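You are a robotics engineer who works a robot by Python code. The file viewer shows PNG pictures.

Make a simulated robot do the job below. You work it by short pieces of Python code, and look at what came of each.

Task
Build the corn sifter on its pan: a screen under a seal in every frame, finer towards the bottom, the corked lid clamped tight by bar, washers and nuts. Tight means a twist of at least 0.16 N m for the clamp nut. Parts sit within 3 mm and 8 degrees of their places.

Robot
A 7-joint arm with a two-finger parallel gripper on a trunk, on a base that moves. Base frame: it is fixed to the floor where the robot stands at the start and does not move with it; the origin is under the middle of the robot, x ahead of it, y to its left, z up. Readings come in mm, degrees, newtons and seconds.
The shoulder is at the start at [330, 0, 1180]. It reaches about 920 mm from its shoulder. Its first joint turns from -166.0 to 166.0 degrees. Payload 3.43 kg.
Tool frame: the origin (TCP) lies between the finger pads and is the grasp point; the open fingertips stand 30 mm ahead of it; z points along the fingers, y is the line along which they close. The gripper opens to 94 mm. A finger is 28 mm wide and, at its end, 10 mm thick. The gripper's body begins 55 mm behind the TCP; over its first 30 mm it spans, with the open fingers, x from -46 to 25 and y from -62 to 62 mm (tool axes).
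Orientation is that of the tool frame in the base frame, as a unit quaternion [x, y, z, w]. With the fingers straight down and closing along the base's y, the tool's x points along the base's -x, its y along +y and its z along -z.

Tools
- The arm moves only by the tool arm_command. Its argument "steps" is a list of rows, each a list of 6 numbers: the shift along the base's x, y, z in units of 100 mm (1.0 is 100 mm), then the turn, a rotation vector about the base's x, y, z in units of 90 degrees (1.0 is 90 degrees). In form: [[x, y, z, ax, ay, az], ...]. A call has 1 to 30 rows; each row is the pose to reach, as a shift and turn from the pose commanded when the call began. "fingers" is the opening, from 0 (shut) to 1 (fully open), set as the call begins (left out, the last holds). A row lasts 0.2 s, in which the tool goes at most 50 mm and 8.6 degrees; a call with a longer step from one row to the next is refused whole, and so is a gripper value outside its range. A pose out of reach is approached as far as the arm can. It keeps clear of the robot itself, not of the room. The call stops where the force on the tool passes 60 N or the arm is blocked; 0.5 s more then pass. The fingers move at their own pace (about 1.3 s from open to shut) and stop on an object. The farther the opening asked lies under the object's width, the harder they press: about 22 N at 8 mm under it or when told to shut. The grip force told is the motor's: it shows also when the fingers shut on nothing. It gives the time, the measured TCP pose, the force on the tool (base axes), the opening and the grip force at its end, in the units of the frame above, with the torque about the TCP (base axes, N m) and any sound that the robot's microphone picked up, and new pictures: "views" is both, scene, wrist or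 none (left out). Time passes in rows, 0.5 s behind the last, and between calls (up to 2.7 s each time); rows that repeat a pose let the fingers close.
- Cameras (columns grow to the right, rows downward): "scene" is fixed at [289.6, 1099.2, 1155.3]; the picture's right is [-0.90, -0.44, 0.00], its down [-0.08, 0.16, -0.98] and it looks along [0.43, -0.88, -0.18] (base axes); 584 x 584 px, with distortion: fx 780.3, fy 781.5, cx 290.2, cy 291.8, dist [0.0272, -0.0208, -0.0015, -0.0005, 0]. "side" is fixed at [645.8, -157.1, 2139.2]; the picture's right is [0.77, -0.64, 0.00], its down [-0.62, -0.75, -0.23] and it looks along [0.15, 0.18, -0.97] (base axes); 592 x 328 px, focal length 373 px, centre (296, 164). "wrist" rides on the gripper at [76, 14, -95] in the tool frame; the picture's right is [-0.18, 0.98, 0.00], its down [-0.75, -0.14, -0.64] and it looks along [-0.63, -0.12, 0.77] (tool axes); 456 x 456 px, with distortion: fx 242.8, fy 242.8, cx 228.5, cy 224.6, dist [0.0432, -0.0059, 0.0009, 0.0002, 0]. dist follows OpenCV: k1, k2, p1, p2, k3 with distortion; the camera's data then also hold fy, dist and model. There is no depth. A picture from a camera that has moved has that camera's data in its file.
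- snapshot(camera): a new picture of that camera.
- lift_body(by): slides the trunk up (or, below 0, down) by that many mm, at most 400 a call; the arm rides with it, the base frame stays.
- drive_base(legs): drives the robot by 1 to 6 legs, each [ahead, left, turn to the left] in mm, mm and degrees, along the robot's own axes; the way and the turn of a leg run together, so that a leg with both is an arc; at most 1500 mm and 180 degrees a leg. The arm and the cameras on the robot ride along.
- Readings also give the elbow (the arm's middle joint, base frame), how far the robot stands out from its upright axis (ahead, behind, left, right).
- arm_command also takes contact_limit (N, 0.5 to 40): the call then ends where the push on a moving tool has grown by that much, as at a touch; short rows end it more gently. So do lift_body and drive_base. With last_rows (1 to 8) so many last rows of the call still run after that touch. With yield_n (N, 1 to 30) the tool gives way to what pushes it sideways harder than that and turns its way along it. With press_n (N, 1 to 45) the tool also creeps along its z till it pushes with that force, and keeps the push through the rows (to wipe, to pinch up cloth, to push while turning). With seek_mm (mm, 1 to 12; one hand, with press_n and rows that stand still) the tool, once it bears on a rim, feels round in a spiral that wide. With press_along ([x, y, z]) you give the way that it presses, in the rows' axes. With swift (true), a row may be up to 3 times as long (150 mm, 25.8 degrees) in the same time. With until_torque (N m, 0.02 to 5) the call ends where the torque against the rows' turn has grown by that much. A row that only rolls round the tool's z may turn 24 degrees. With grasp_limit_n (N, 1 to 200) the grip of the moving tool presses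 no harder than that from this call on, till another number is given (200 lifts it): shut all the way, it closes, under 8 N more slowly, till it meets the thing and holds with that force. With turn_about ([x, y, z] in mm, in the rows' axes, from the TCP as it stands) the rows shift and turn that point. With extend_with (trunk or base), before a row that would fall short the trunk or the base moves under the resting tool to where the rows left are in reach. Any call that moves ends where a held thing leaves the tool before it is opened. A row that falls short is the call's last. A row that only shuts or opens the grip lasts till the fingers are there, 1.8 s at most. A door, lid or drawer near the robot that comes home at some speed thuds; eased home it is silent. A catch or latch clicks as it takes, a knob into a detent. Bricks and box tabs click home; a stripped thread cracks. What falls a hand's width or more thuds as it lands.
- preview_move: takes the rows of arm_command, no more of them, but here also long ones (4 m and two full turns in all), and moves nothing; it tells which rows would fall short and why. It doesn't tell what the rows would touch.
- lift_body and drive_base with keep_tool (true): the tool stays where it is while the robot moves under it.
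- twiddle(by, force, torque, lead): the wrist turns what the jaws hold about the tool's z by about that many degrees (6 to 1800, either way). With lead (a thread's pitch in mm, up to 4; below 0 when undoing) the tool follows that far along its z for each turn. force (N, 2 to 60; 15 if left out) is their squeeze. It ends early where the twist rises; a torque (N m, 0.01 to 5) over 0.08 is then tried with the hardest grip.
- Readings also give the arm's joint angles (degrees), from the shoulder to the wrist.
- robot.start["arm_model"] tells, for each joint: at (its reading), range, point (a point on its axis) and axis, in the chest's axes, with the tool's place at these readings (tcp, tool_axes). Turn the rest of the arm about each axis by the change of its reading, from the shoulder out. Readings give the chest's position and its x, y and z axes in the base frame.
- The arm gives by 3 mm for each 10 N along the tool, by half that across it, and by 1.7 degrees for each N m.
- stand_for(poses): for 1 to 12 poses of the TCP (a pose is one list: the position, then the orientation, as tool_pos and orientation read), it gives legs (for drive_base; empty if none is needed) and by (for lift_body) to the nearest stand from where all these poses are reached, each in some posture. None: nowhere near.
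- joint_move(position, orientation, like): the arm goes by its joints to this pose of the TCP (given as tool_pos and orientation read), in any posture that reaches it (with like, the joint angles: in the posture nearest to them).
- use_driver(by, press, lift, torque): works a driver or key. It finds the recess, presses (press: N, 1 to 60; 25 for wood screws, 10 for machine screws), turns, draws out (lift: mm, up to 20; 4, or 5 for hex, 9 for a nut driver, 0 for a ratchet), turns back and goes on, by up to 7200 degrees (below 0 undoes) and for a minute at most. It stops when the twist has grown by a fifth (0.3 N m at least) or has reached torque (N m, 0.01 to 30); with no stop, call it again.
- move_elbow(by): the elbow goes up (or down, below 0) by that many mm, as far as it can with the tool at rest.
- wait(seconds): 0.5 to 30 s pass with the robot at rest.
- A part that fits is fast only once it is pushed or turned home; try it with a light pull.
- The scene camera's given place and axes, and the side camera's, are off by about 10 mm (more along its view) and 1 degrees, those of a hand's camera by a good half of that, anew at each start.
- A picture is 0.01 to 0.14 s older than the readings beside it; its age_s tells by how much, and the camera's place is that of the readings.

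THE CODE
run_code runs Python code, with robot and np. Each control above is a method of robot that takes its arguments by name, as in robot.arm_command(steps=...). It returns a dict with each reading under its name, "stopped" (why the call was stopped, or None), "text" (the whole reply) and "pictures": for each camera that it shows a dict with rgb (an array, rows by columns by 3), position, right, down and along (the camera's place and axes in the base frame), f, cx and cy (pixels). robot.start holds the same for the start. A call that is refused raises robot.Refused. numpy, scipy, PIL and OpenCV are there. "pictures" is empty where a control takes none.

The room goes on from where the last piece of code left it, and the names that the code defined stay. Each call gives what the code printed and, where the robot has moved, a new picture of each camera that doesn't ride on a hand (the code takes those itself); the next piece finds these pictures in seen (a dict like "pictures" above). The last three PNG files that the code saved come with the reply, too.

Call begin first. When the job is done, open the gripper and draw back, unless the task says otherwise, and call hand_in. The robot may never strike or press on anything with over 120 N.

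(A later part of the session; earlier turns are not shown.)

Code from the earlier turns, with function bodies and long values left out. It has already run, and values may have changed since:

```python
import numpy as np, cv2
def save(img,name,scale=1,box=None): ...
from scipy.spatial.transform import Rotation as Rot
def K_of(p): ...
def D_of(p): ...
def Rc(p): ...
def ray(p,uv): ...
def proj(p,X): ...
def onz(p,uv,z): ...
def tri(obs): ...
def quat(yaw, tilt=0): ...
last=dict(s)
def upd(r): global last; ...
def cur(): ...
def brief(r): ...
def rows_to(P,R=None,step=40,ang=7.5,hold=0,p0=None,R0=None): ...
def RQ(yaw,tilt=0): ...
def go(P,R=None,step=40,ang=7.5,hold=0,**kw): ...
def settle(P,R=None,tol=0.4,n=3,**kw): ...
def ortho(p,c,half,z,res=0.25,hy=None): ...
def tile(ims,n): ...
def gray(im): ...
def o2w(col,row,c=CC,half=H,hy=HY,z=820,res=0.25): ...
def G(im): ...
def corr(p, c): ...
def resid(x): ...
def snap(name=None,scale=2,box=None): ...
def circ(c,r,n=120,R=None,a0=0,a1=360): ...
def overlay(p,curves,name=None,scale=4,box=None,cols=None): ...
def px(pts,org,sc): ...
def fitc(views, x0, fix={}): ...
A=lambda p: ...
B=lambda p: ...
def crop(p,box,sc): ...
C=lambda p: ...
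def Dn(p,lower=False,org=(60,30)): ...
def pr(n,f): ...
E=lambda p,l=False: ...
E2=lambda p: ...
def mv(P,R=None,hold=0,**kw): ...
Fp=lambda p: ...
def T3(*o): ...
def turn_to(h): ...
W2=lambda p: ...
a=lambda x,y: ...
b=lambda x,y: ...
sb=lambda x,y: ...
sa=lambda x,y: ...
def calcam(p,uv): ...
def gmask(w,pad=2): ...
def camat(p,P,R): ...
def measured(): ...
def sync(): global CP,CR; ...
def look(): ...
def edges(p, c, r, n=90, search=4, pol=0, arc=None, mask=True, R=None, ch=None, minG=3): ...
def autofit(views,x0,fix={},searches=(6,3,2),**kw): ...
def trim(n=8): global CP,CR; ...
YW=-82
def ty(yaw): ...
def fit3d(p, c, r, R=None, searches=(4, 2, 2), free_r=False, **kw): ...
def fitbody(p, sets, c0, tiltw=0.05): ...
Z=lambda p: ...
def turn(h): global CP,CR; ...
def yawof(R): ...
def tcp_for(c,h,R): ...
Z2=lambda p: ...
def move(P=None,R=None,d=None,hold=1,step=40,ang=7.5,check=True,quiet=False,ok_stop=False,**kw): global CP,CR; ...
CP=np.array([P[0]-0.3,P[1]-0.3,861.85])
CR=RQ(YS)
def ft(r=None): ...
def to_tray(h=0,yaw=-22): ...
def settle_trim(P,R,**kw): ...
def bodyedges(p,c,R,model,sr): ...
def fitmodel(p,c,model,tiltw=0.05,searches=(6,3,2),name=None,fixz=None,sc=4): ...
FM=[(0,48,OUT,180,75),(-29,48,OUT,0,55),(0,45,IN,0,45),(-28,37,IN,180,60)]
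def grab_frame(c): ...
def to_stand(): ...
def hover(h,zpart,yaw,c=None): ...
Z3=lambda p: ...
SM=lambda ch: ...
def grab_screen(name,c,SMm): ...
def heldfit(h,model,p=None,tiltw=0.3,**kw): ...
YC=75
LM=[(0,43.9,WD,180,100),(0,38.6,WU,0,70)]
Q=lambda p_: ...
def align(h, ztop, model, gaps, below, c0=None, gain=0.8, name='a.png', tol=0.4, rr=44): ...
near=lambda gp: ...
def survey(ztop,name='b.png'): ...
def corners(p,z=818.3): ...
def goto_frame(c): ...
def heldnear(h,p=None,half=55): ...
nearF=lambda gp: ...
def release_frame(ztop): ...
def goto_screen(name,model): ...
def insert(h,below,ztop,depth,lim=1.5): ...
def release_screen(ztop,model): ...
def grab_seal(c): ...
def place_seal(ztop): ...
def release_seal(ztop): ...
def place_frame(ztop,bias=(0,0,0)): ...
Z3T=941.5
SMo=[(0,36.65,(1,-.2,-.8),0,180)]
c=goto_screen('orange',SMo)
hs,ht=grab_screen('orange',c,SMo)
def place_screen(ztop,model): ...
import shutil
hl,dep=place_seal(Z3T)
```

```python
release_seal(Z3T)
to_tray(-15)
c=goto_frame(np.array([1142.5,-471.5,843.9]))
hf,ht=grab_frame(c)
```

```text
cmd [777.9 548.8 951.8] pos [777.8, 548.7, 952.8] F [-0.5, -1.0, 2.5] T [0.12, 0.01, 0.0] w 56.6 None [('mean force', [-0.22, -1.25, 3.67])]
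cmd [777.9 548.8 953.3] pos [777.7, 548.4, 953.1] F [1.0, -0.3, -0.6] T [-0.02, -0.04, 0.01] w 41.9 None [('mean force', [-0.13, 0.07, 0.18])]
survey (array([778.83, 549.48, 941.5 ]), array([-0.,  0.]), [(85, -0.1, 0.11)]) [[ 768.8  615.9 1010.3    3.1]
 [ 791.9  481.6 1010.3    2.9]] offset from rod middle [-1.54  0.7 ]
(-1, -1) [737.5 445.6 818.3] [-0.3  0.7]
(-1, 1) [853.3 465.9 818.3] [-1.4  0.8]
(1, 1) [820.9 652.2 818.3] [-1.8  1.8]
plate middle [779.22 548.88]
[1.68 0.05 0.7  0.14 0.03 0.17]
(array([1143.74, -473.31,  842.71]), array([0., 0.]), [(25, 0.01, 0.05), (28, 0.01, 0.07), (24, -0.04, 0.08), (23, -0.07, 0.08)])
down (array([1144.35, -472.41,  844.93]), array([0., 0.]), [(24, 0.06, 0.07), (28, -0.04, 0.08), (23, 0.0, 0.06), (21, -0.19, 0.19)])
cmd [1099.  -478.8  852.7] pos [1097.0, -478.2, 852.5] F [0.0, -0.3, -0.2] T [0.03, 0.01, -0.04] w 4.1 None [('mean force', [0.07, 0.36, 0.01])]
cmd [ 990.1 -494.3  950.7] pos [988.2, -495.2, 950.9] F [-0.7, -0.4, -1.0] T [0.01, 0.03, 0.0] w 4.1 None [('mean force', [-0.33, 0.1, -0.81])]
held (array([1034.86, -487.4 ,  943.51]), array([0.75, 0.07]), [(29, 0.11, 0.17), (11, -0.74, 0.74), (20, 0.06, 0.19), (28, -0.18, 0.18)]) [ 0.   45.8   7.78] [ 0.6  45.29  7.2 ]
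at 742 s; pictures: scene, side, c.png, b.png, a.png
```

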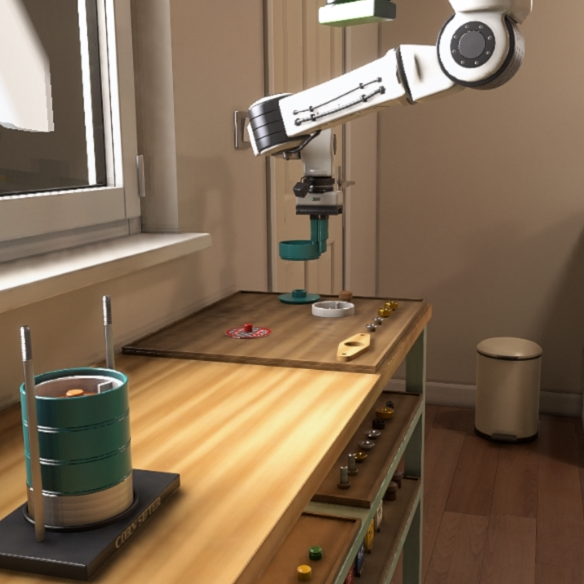

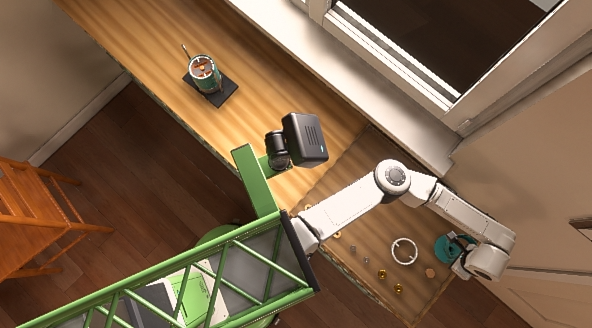

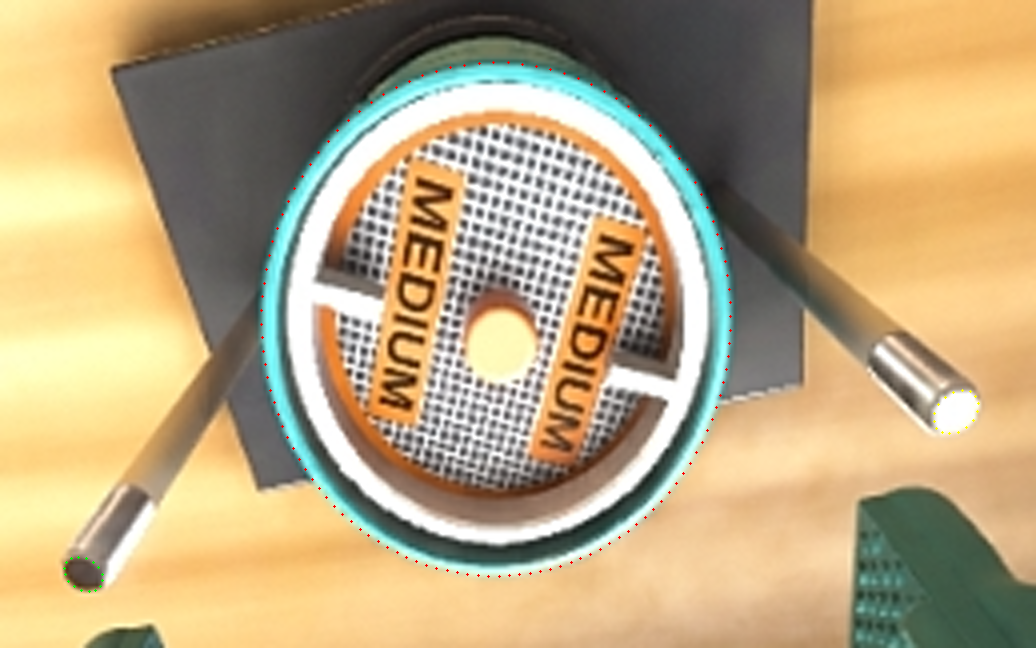

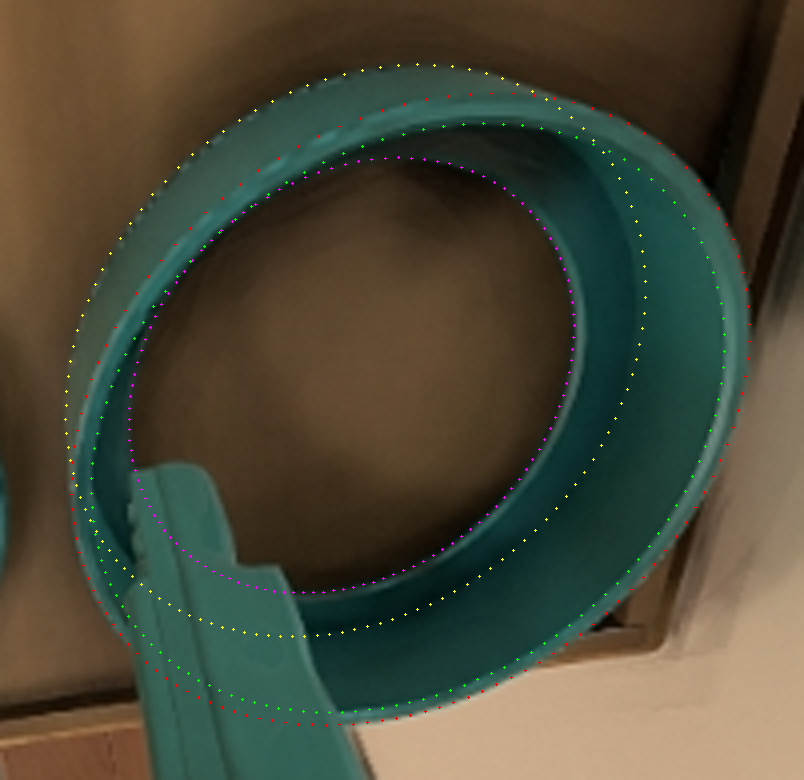

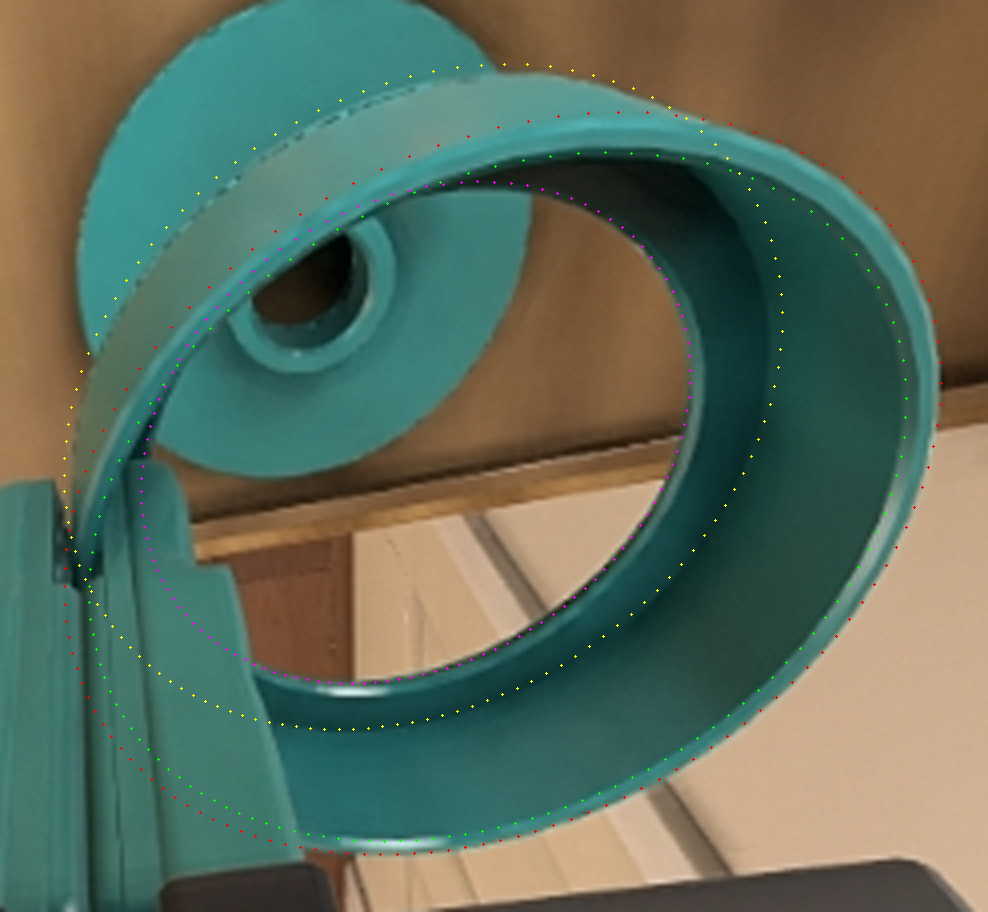

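```python
def heading():
    ch=np.array(last['chest axes']);return np.degrees(np.arctan2(ch[0][1],ch[0][0]))
def to_stand():
    P=np.array([248,-49,0])+Rot.from_euler('z',heading(),degrees=True).apply([672,-120,1100])
    move([CP[0],CP[1],max(CP[2],960)],hold=0)
    move(P,hold=0)
    turn(60)
move([930,-330,1000],hold=2)
hf=heldfit([0,46,8.5],FM,tiltw=0.05,name='c.png')
place_frame(Z3T,(0.3,-0.2,0))
```

```text
off by [-4.2 -2.   0.2]
held [ 0.16 46.47  8.16] [-0.51  0.75] [(30, 0.04, 0.16), (26, -0.13, 0.14), (19, 0.11, 0.12), (26, -0.16, 0.32)]
off by [-4.  -1.7  0.6]
[-0.63  0.29 -1.3  -0.09 -0.35  0.16]
[ 0.16490638 46.46514614  8.16      ] (array([-0.37980688, 47.16004719,  8.16      ]), [(22, -0.03, 0.16)])
45 [779.28 548.49 941.5 ] [(28, 0.0, 0.07)] d [-1.88  1.09] tool [ 1.78 -1.24]
28 [779.46 548.   941.5 ] [(28, -0.0, 0.09)] d [-0.2  -0.27] tool [-0.16 -0.29]
15 [781.12 547.82 941.5 ] [(23, -0.0, 0.13)] d [ 1.62 -0.23] tool [-0.9   1.37]
 fine [780.96 548.03 941.5 ] [(24, 0.01, 0.1)] d [0.16 0.16]
cmd [738.2 528.1 990.7] pos [738.2, 529.4, 992.3] F [-0.5, 0.1, -1.3] T [-0.04, 0.04, -0.02] w 4.1 None []
cmd [738.2 528.1 980.8] pos [738.0, 529.5, 980.7] F [-0.9, 0.7, -0.7] T [-0.04, 0.04, 0.01] w 4.1 stopped in row 12: the force on the tool [('stopped in row 12', "the force on the tool changed by as much as was asked; the commanded pose now lies on the row's line, as far along as the tool got")]
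frame top 972.609130674186
cmd [738.2 528.1 979.5] pos [737.9, 529.1, 980.3] F [-0.3, 0.4, 2.1] T [-0.03, -0.06, -0.04] w 4.1 None [('mean force', [-0.11, -0.5, 2.46])]
at 764 s; pictures: scene, side, c.png, a.png, b.png
```

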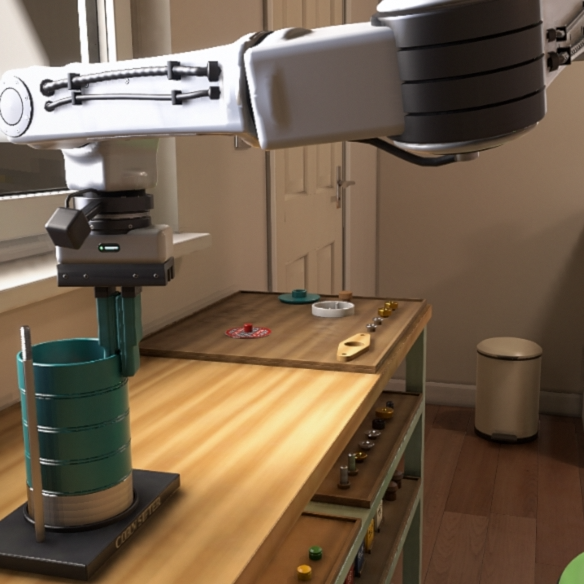

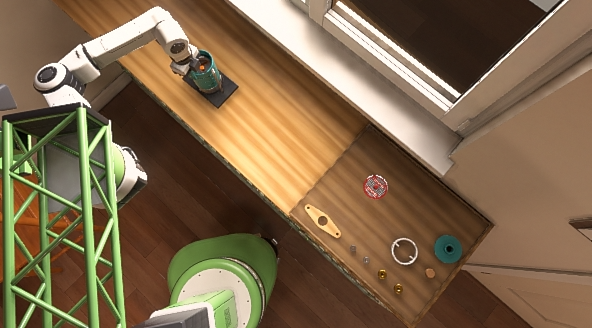

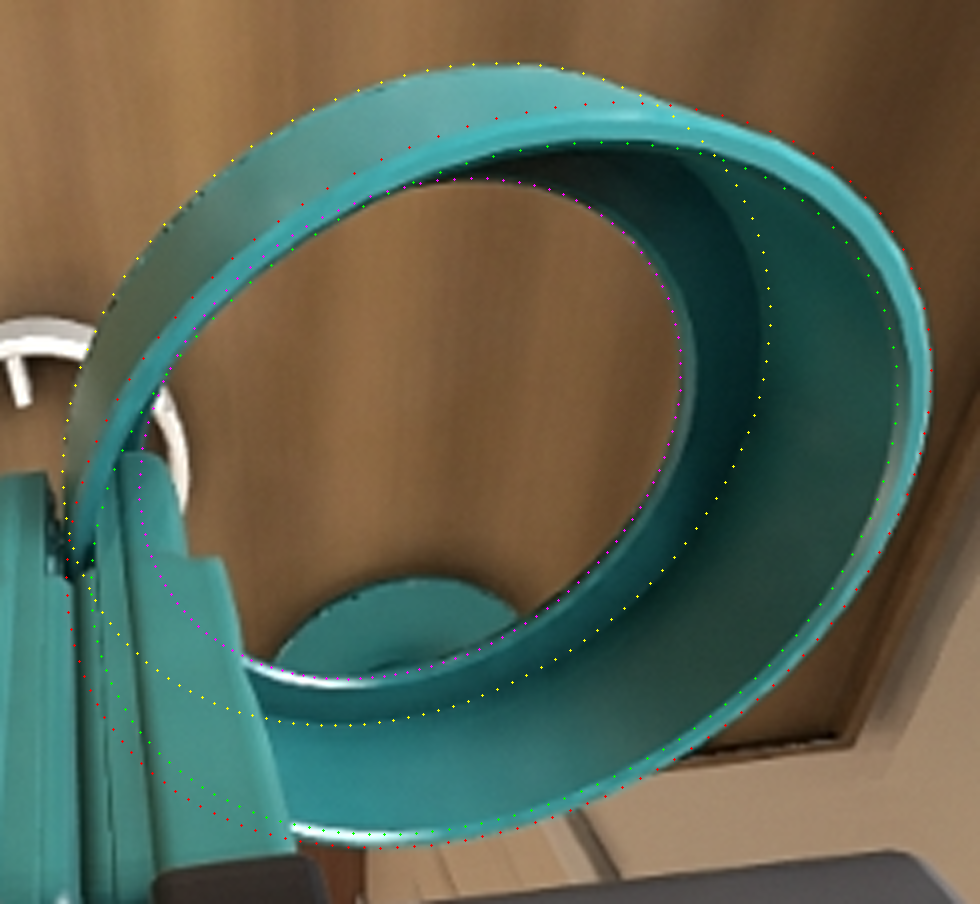

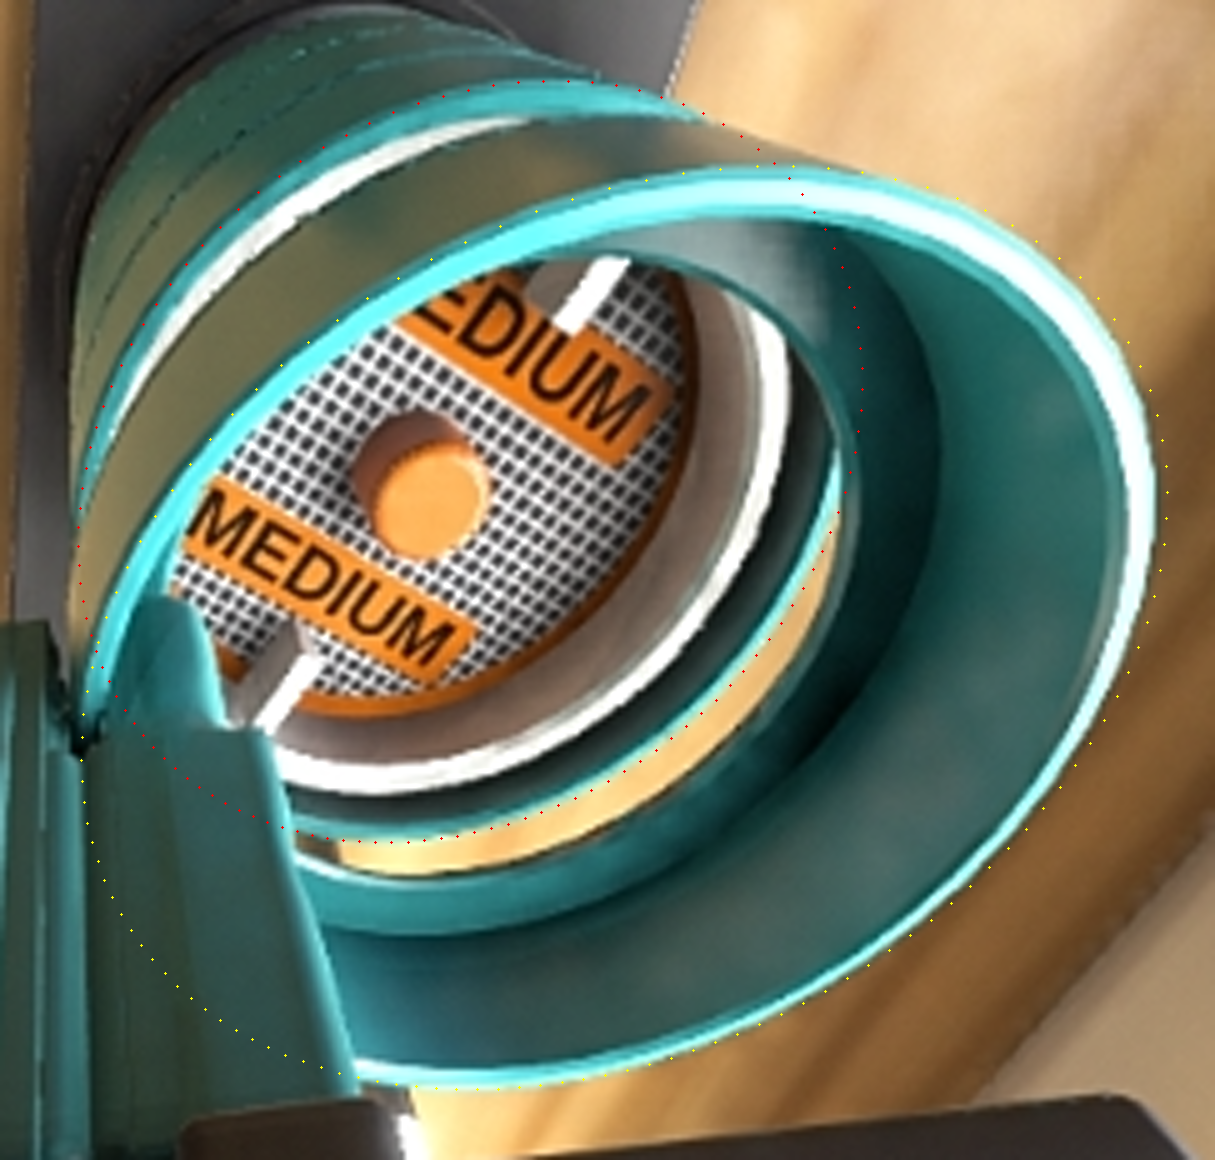

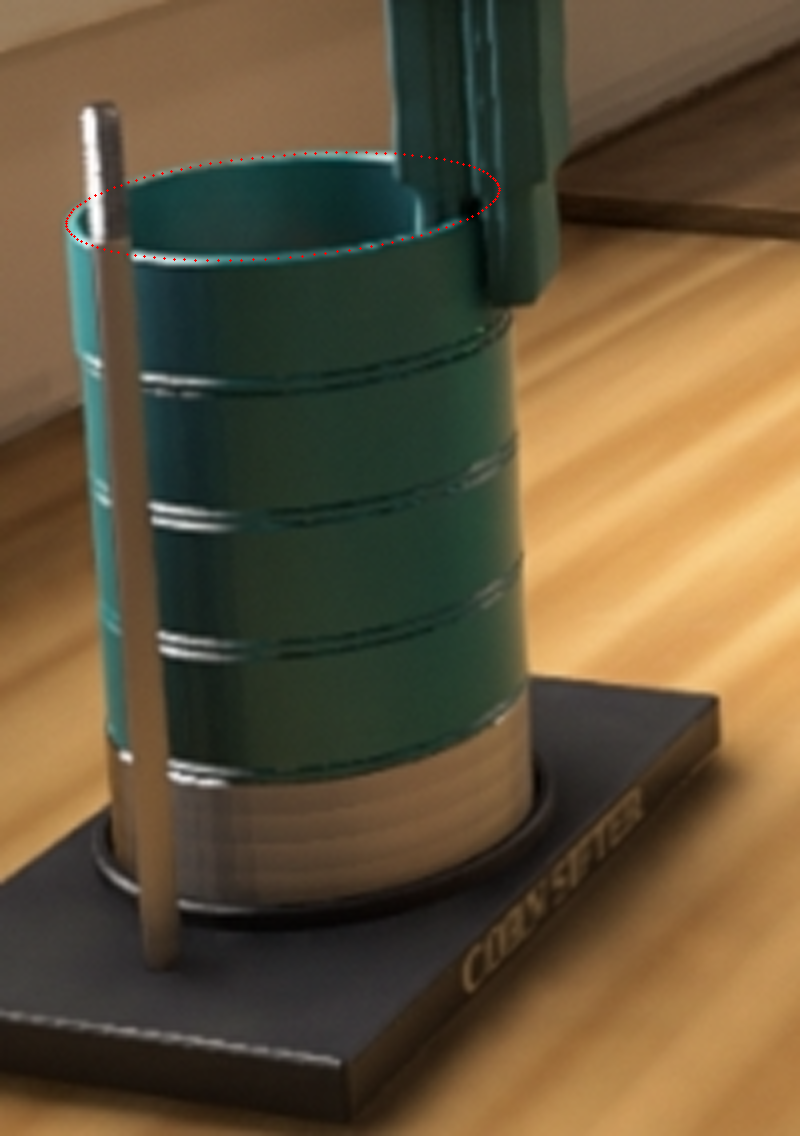

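```python
Z4T=971.8
release_frame(Z4T)
to_tray(0,yaw=40)
SMr=[(0,36.65,(1,-.5,-.5),0,180)]
c=goto_screen('red',SMr)
hs,ht=grab_screen('red',c,SMr)
```

```text
cmd [738.2 528.1 980.8] pos [736.5, 528.7, 980.5] F [-0.5, -0.5, 0.3] T [-0.01, 0.0, 0.02] w 16.1 None [('mean force', [-0.24, -0.09, -0.11])]
frame (array([780.27, 547.32, 971.92]), array([-0.76,  0.17]), [(70, -0.01, 0.06)])
[ 1.   -0.67  0.25  0.21 -0.13  0.14]
(array([ 992.05335629, -165.52011838,  811.        ,   36.741357  ]), np.float64(0.08067526357686794), 64)
(array([ 991.87, -165.51,  811.42]), array([0., 0.]), [(61, 0.0, 0.07)])
down (array([ 991.58, -165.32,  812.4 ]), array([0., 0.]), [(53, -0.0, 0.06)])
cmd [ 991.6 -165.3  844.5] pos [990.5, -165.1, 845.7] F [-1.0, 0.1, 0.2] T [0.05, -0.01, 0.01] w 14.7 None [('mean force', [0.25, 0.19, 0.15])]
cmd [ 991.6 -165.3  924.5] pos [991.0, -164.2, 924.6] F [-0.4, 0.3, -0.9] T [0.03, 0.04, -0.01] w 0.0 None [('mean force', [-0.29, 0.16, 0.48])]
Traceback (most recent call last):
  File "code82", line 7, in <module>
    hs,ht=grab_screen('red',c,SMr)
          ~~~~~~~~~~~^^^^^^^^^^^^^
  File "code50", line 13, in grab_screen
    p=look();f=fitmodel(p,CP+CR.apply(h),SMm,searches=(4,2,2),name='a.png');print('held',f,h.round(2),CR.inv().apply(f[0]-CP).round(2))
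               ~~~~~~~~^^^^^^^^^^^^^^^^^^^^^^^^^^^^^^^^^^^^^^^^^^^^^^^^^^^^
  File "code41", line 34, in fitmodel
    s_=least_squares(f,np.r_[c,R.as_rotvec(degrees=True)[:2]],loss='soft_l1',f_scale=0.2)
  File "code41", line 33, in f
    return np.r_[np.concatenate(out),y[3:5]*tiltw,0 if fixz is None else 30*(y[2]-fixz)]
                 ~~~~~~~~~~~~~~^^^^^
ValueError: need at least one array to concatenate
at 788 s; pictures: scene, side, c.png, b.png
```

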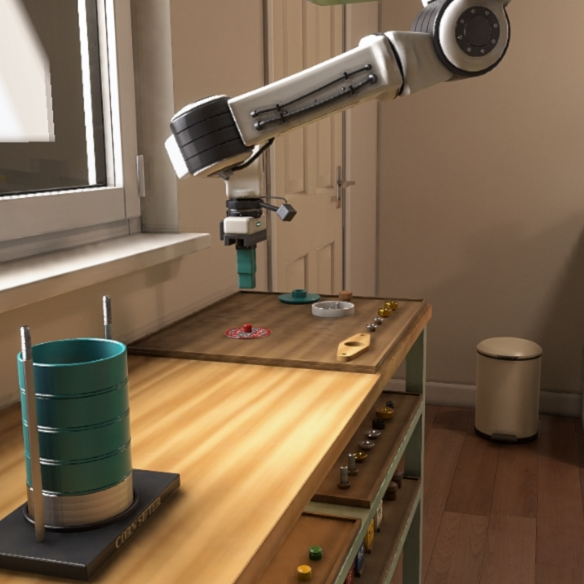

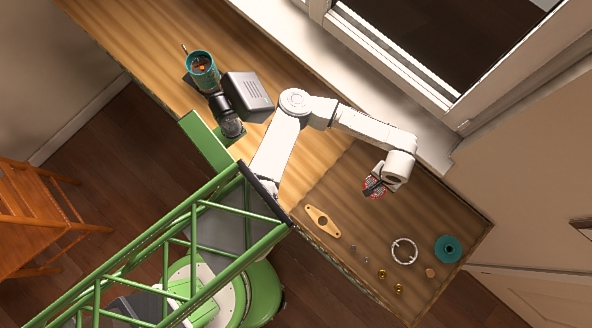

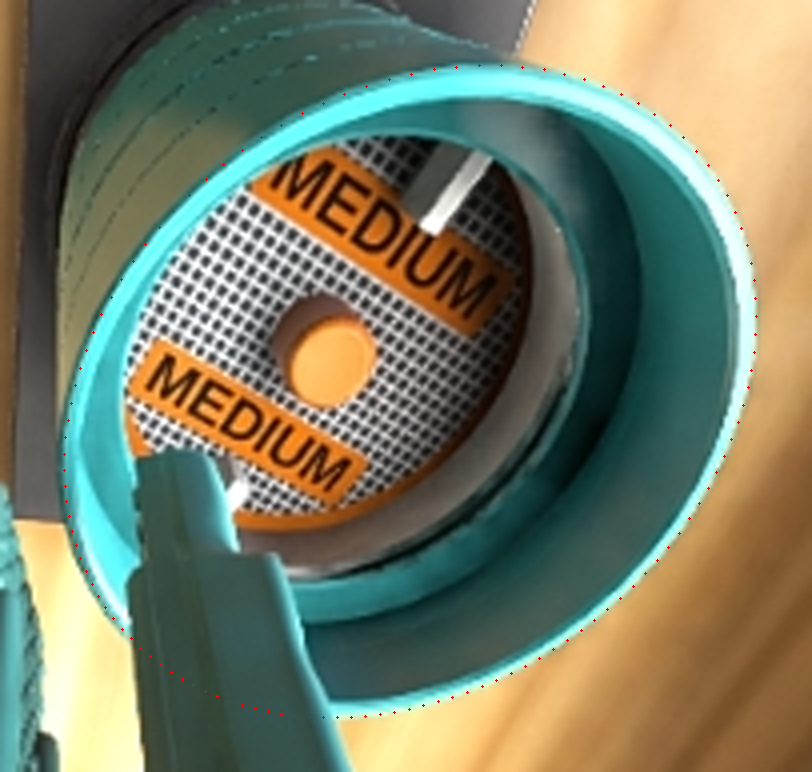

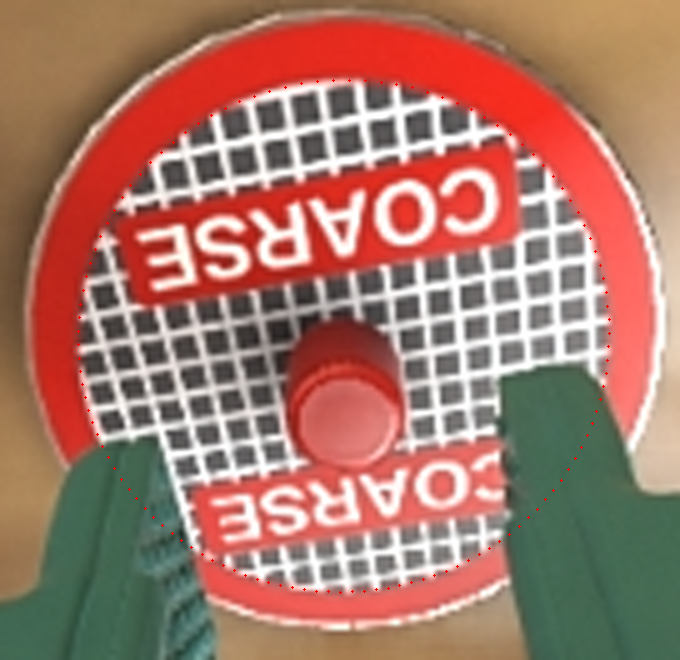

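```python
print(last['text'])
move(fingers=0.5,hold=5)
move([CP[0],CP[1],885],hold=2)
p=look()
f=fitmodel(p,[991.6,-165.3,811.5],SMr,tiltw=0.05,searches=(10,5,2),name='a.png',sc=5);print(f)
save(p['rgb'],'b.png',2)
```

```text
time: 787.7
tool_pos: [991.0, -164.2, 924.6]
orientation: [-0.069, 0.998, -0.005, -0.002]
force: [-0.4, 0.3, -0.9]
mean force: [-0.29, 0.16, 0.48]
ft_torque: [0.03, 0.04, -0.01]
grip_width: 0.0
grip_force: 15.9
joint angles: [-40.3, 69.9, 98.5, 100.5, -69.0, -85.4, -71.1]
elbow: [867.8, 139.6, 1168.8]
joints allow a turn about the tool's z of: [240.0, -120.0]
trunk travel left (down, up): [-495.0, 115.0]
robot x, y, heading: [249.0, -50.0, -0.3]
stands out: [848.0, 450.0, 320.0, 339.0]
chest position: [578.9, -50.4, 1300.8]
chest axes: [[0.9999, -0.0101, -0.0002], [0.0101, 0.9999, 0.0], [0.0002, 0.0, 1.0]]
(array([ 990.7 , -164.02,  813.59]), array([0.15, 0.01]), [(69, 0.01, 0.07)])
at 791 s; pictures: scene, side, a.png, b.png
```

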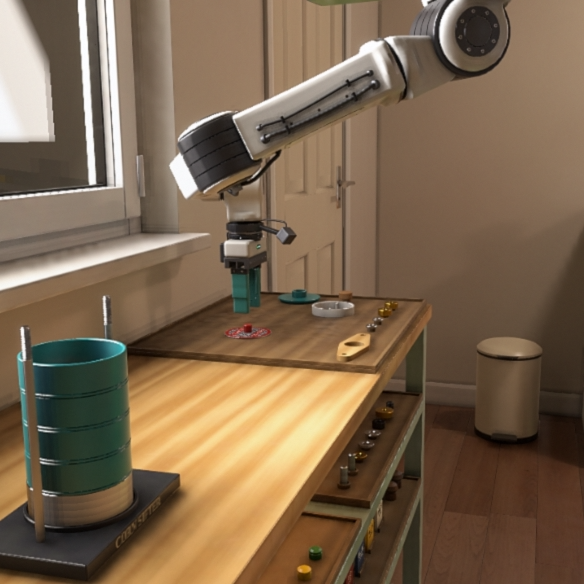

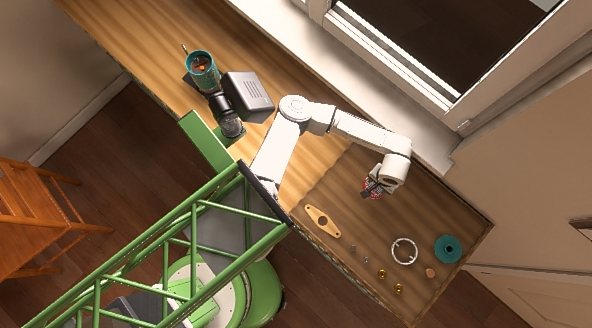

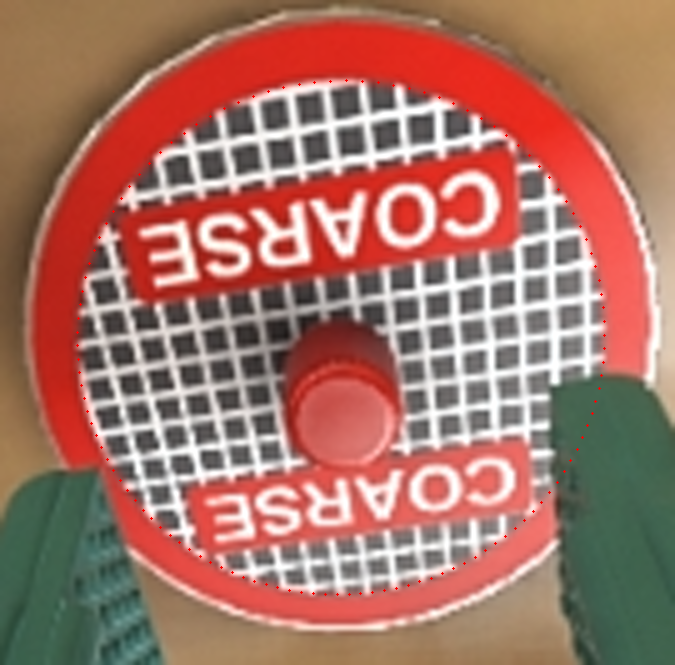

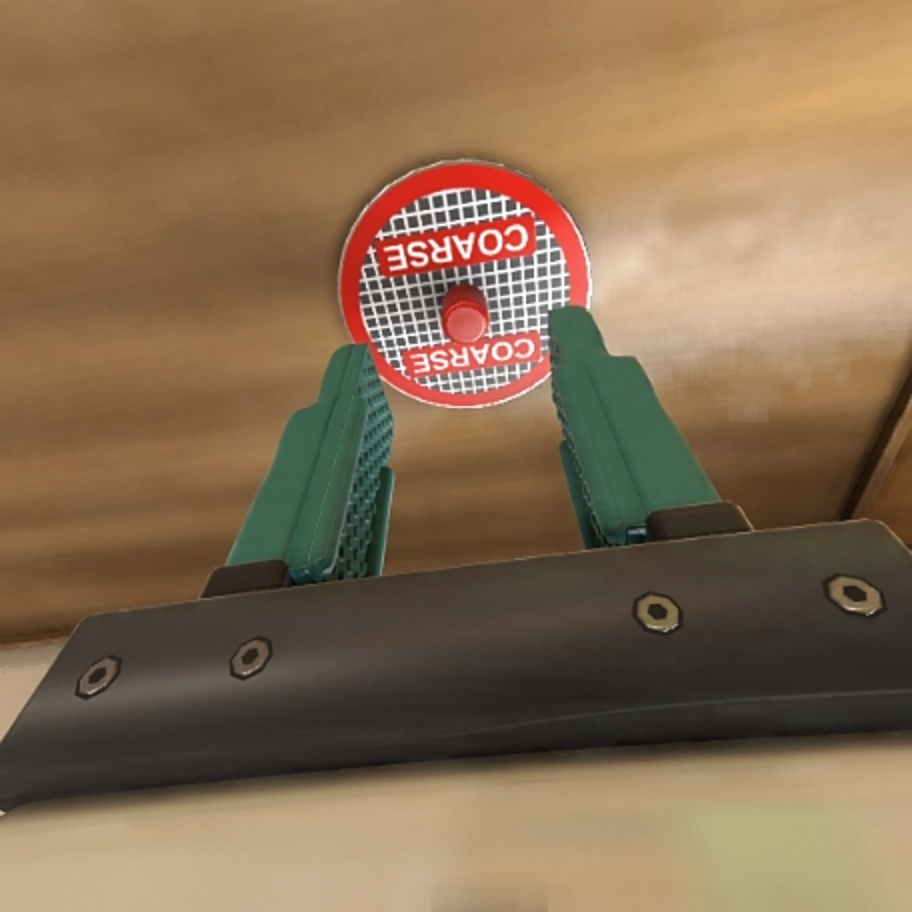

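```python
c=f[0]
move([c[0],c[1],860],fingers=0.38,hold=3)
move([c[0],c[1],844.5],hold=2,contact_limit=3,step=4);ft()
f=fitmodel(look(),c,SMr,tiltw=30,searches=(4,2,2));print('down',f,CR.inv().apply(f[0]-CP))
move([f[0][0],f[0][1],CP[2]],hold=1)
move(fingers=0,hold=9);ft();print(last['grip_force'])
h=CR.inv().apply(f[0]-CP)
for dz in (2,3,5,10):
    move(d=(0,0,dz),step=2,hold=3);ft();print(last['grip_force'])
    if last['grip_width']<12: break
    hs=heldfit(h,SMr,tiltw=0.1,name='a.png')
```

```text
cmd [ 990.7 -164.   844.5] pos [990.3, -164.6, 844.4] F [0.4, 0.4, -0.1] T [-0.01, 0.01, 0.01] w 35.4 None [('mean force', [0.45, 0.15, 0.03])]
down (array([ 990.92, -163.15,  812.18]), array([0., 0.]), [(51, 0.0, 0.05)]) [-0.33893957  0.83091514 32.32      ]
cmd [ 990.9 -163.2  844.5] pos [990.6, -164.4, 844.2] F [-0.6, -1.0, -0.1] T [0.0, 0.02, -0.01] w 14.3 None [('mean force', [0.05, -0.11, 0.15])]
22.0
cmd [ 990.9 -163.2  846.5] pos [990.1, -162.8, 848.2] F [-0.2, -0.4, -0.6] T [-0.01, -0.03, -0.02] w 14.3 None [('mean force', [-0.09, -0.06, -0.29])]
21.8
held [1.000e-02 4.500e-01 3.212e+01] [ 0.27 -0.01] [(51, -0.0, 0.04)]
cmd [ 990.9 -163.2  849.5] pos [991.1, -164.6, 850.7] F [-0.3, 0.5, -0.2] T [-0.02, 0.02, 0.0] w 14.3 None [('mean force', [0.09, -0.07, -0.42])]
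22.2
held [1.000e-02 4.500e-01 3.214e+01] [ 0.25 -0.03] [(51, -0.0, 0.03)]
cmd [ 990.9 -163.2  854.5] pos [990.4, -163.3, 856.4] F [0.3, 0.1, -0.2] T [-0.01, 0.03, 0.0] w 14.3 None [('mean force', [0.23, 0.4, -0.13])]
22.1
held [1.000e-02 4.500e-01 3.214e+01] [ 0.26 -0.03] [(51, 0.0, 0.04)]
cmd [ 990.9 -163.2  864.5] pos [990.6, -164.7, 865.9] F [-1.1, 0.3, -0.6] T [-0.03, 0.0, -0.01] w 14.3 None [('mean force', [-0.25, -0.06, -0.11])]
22.2
held [2.000e-02 4.400e-01 3.211e+01] [0.24 0.  ] [(51, 0.0, 0.04)]
at 801 s; pictures: scene, side, a.png
```

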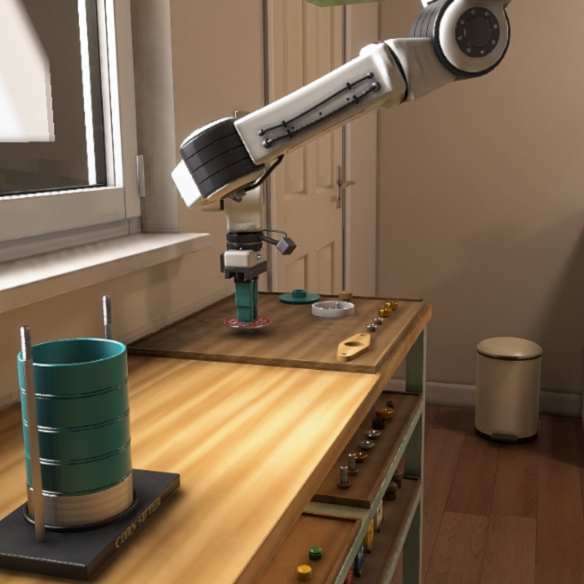

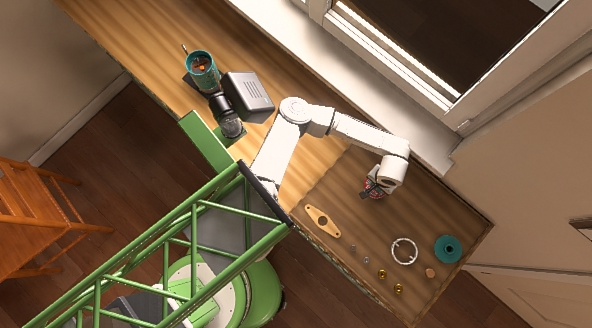

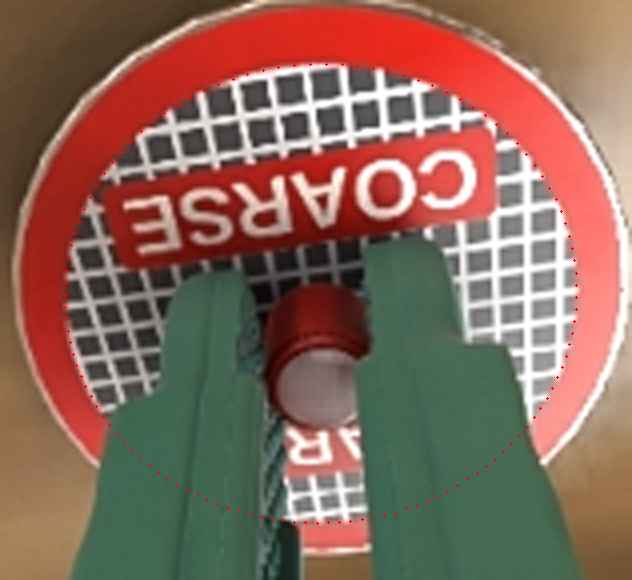

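```python
move(d=(0,0,40),step=10,hold=2);ft()
hs=heldfit(hs,SMr,tiltw=0.1)
assert last['grip_width']>12
dep=place_screen(Z4T,SMr)
if dep>24: release_screen(Z4T,SMr)
```

```text
cmd [ 990.9 -163.2  904.5] pos [989.8, -164.1, 905.9] F [0.1, 0.0, -0.2] T [0.0, 0.0, -0.06] w 14.3 None [('mean force', [0.22, -0.06, 0.09])]
held [3.000e-02 4.400e-01 3.217e+01] [0.28 0.19] [(51, -0.01, 0.03)]
off by [-4.1 -3.4  0.2]
off by [-2.9 -2.3 -2.4]
[-2.46 -2.36 -0.83 -0.03 -0.1  -0.11]
held [ 0.06  0.43 32.08] [-0.  0.] [(51, 0.01, 0.06)]
50 [777.4  548.91 971.8 ] [(32, -0.02, 0.13)] d [-2.97  1.02] tool [-0.21  3.13]
25 [777.84 547.5  971.8 ] [(27, 0.0, 0.21)] d [-0.15 -1.21] tool [ 1.21 -0.16]
12 [777.02 546.57 971.8 ] [(27, 0.07, 0.33)] d [-0.85 -1.17] tool [1.35 0.52]
5 [777.15 546.84 971.8 ] [(28, 0.05, 0.16)] d [-0.04  0.04] tool [-0.02  0.05]
cmd [ 777.6  546.4 1002. ] pos [776.9, 549.1, 1002.0] F [-0.6, 0.3, -0.3] T [-0.01, 0.02, 0.0] w 14.3 None [('mean force', [0.14, 0.07, -0.25])]
cmd [777.6 546.4 981.3] pos [777.9, 547.7, 980.8] F [-0.5, -0.2, 1.7] T [-0.04, -0.08, 0.0] w 14.3 stopped in row 17: the force on the tool [('stopped in row 17', "the force on the tool changed by as much as was asked; the commanded pose now lies on the row's line, as far along as the tool got")]
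depth 25.707225251504155
cmd [777.6 546.4 980.6] pos [778.0, 547.7, 980.8] F [-0.1, -0.3, 0.8] T [0.01, -0.06, -0.01] w 14.3 None [('mean force', [-0.39, -0.09, 1.06])]
frame (array([777.29, 548.15, 972.37]), array([-0.21,  0.68]), [(57, 0.01, 0.12)])
screen (array([776.57, 547.68, 949.64]), array([-0.3 ,  0.25]), [(61, 0.0, 0.06)]) rel [ -0.7  -0.5 -22.7]
at 829 s; pictures: scene, side, a.png, b.png, c.png
```

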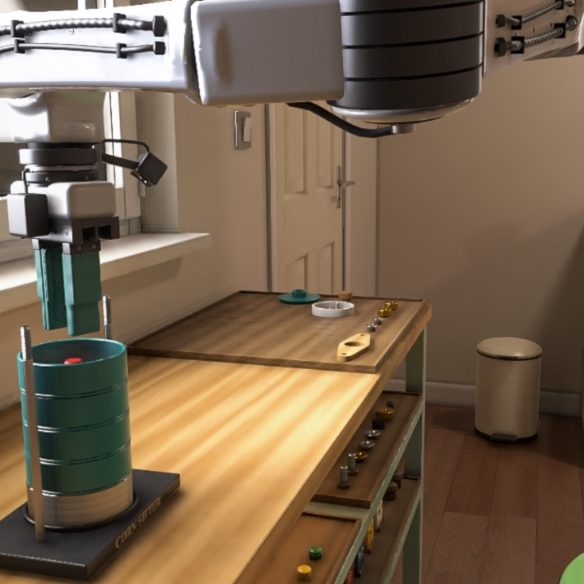

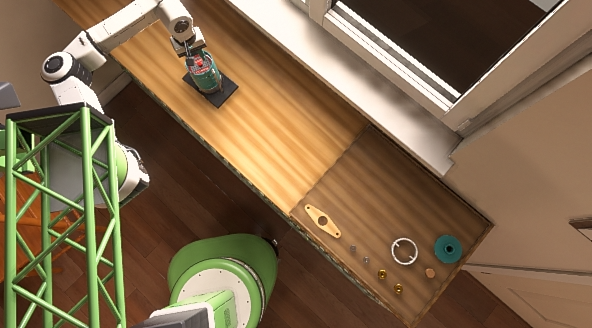

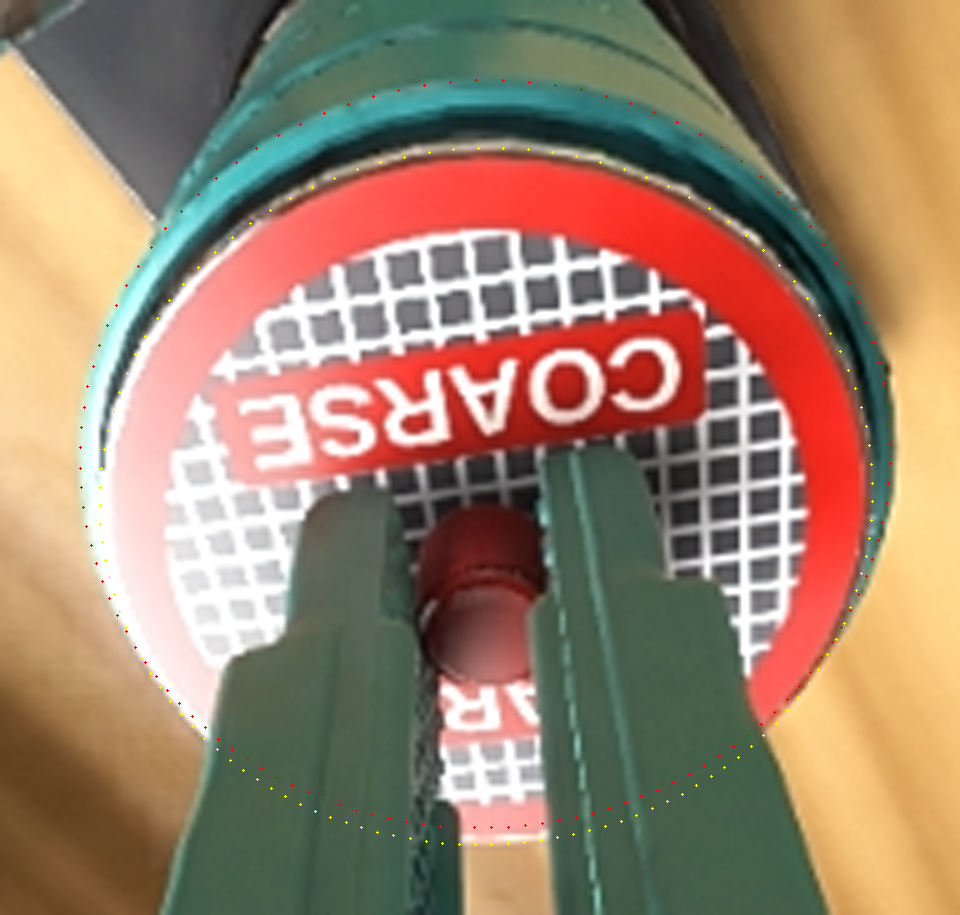

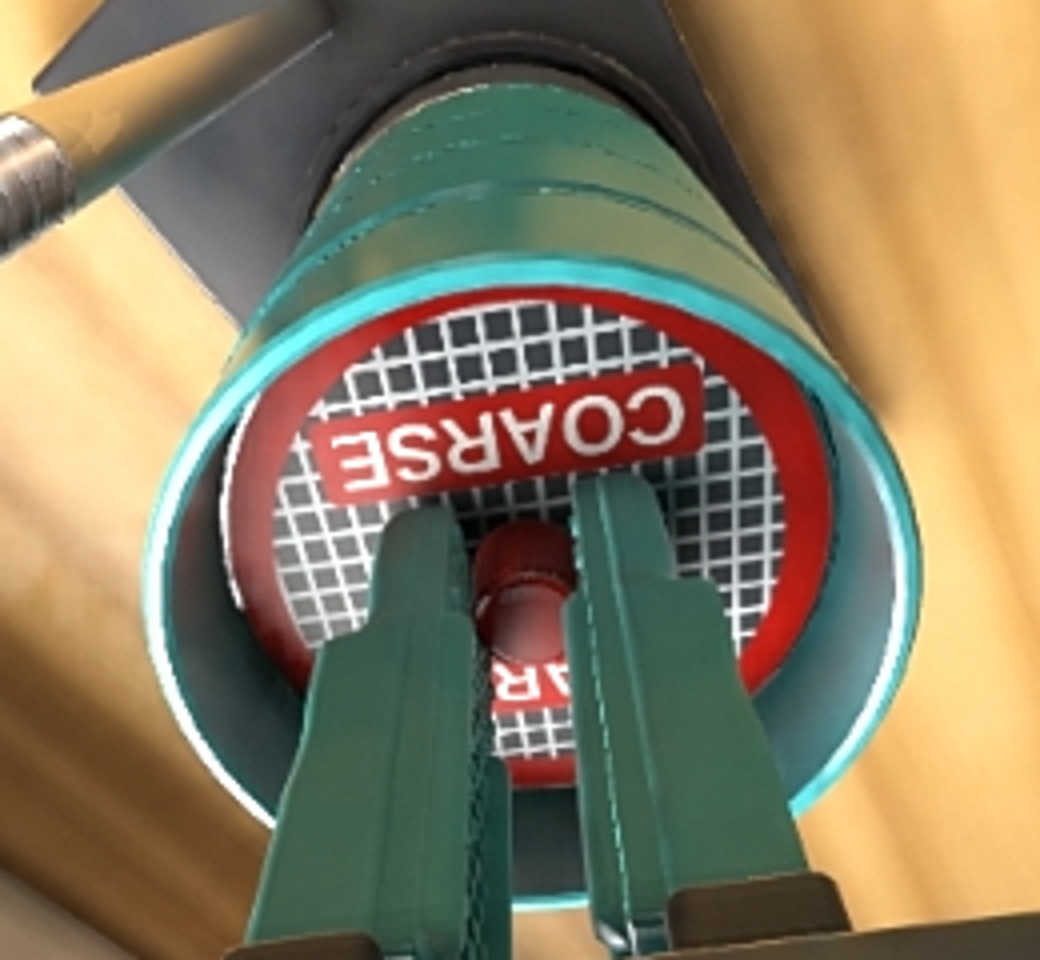

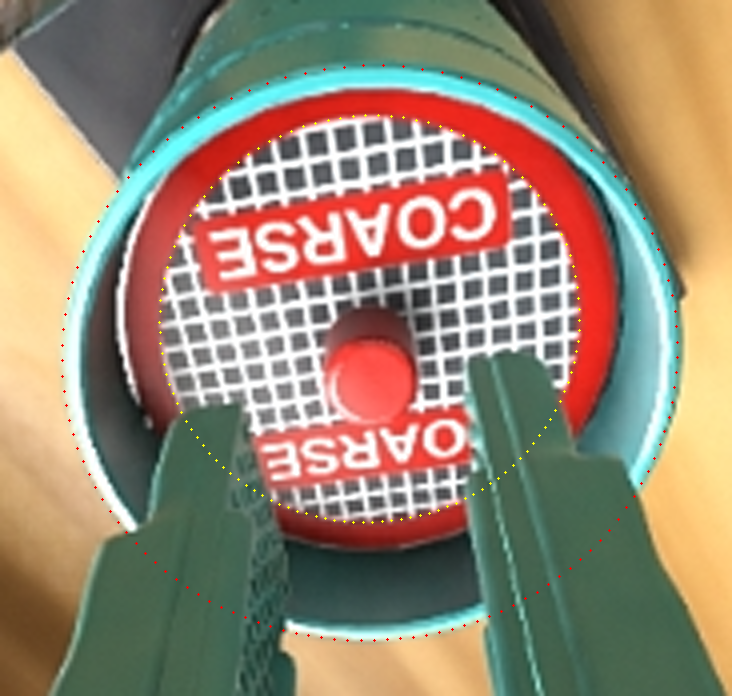

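```python
def grab_seal(c):
    move([c[0],c[1],930],RQ(YW),fingers=0.42,hold=0)
    print(settle_trim([c[0],c[1],875],RQ(YW)))
    f=fitmodel(look(),[*c,827],LM,tiltw=30,name='b.png');print(f)
    if np.linalg.norm(f[0]-[*c,827])>6: raise Exception('far')
    c=f[0]+CR.apply([-0.3,-0.4,0])
    move([c[0],c[1],862],hold=0,step=8)
    move([c[0],c[1],844],hold=2,step=4,contact_limit=3);ft()
    move(fingers=0.62,hold=6)
    move(fingers=0.68,hold=6);ft()
    if not 54<last['grip_width']<59: raise Exception('grip')
    for dz in (3,4,10):
        move(d=(0,0,dz),step=2,hold=3)
        if not 54<last['grip_width']<59: raise Exception('lost')
    move(d=(0,0,60),step=15,hold=2);ft()
    return heldfit([0,0.6,17],LM,tiltw=0.05,name='a.png')
to_tray(-3,yaw=-22)
hl0=grab_seal(np.array([913.0,-393.8]))
assert 54<last['grip_width']<59
shutil.copy('a.png','c.png')
hl,dep=place_seal(Z4T)
```

```text
[-0.67  1.15  0.23 -0.1  -0.03 -0.13]
(array([ 913.05, -393.26,  827.51]), array([-0., -0.]), [(20, -0.02, 0.16), (34, -0.02, 0.1)])
cmd [ 912.7 -393.6  844. ] pos [914.0, -392.8, 844.3] F [0.0, -0.1, 0.7] T [-0.03, 0.0, 0.03] w 39.7 None [('mean force', [0.01, -0.71, -0.03])]
cmd [ 912.7 -393.6  844. ] pos [914.0, -393.1, 844.8] F [0.0, -1.4, -0.4] T [-0.02, 0.02, -0.03] w 56.9 None [('mean force', [-0.05, -0.03, -0.25])]
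cmd [ 912.7 -393.6  921. ] pos [913.4, -394.7, 919.5] F [0.5, 0.4, -0.1] T [-0.01, -0.02, -0.03] w 56.9 None [('mean force', [-0.02, -0.02, 0.34])]
held [ 0.06  0.95 16.51] [-0.49  0.47] [(22, -0.0, 0.07), (27, -0.03, 0.14)]
[ 0.77 -0.21 -1.48 -0.11 -0.23  0.07]
held [-0.81  0.51 16.5 ] [-0.26  0.01] [(22, 0.0, 0.1), (22, 0.01, 0.09)]
h [-2.15972488  0.18735049 17.9       ]
45 [778.46 549.14 971.8 ] [(33, -0.0, 0.08)] d [-2.25  0.45] tool [0.15 2.29]
20 [778.38 549.33 971.8 ] [(28, -0.02, 0.12)] d [-0.53  0.28] tool [-0.13  0.58]
8 [778.49 549.43 971.8 ] [(27, -0.03, 0.15)] d [0.   0.16] tool [-0.15  0.04]
3 [777.99 548.79 971.8 ] [(27, 0.01, 0.15)] d [-0.5  -0.61] tool [0.72 0.32]
 fine [777.58 549.69 971.8 ] [(28, 0.12, 0.24)] d [-0.51  0.78]
 fine [777.63 549.07 971.8 ] [(27, 0.07, 0.16)] d [-0.05 -0.46]
 fine [777.81 548.73 971.8 ] [(27, -0.02, 0.11)] d [ 0.17 -0.43]
cmd [ 777.3  547.  1002.7] pos [777.6, 547.6, 1003.6] F [0.4, 0.1, -0.7] T [0.03, -0.02, 0.0] w 56.9 None [('mean force', [-0.48, 0.16, -0.24])]
cmd [777.3 547.  983.5] pos [777.1, 546.9, 983.1] F [-0.2, -0.3, 1.8] T [0.01, -0.03, 0.01] w 56.9 stopped in row 16: the force on the tool [('stopped in row 16', "the force on the tool changed by as much as was asked; the commanded pose now lies on the row's line, as far along as the tool got")]
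depth 24.172147174108886
at 884 s; pictures: scene, side, c.png, a.png, b.png
```

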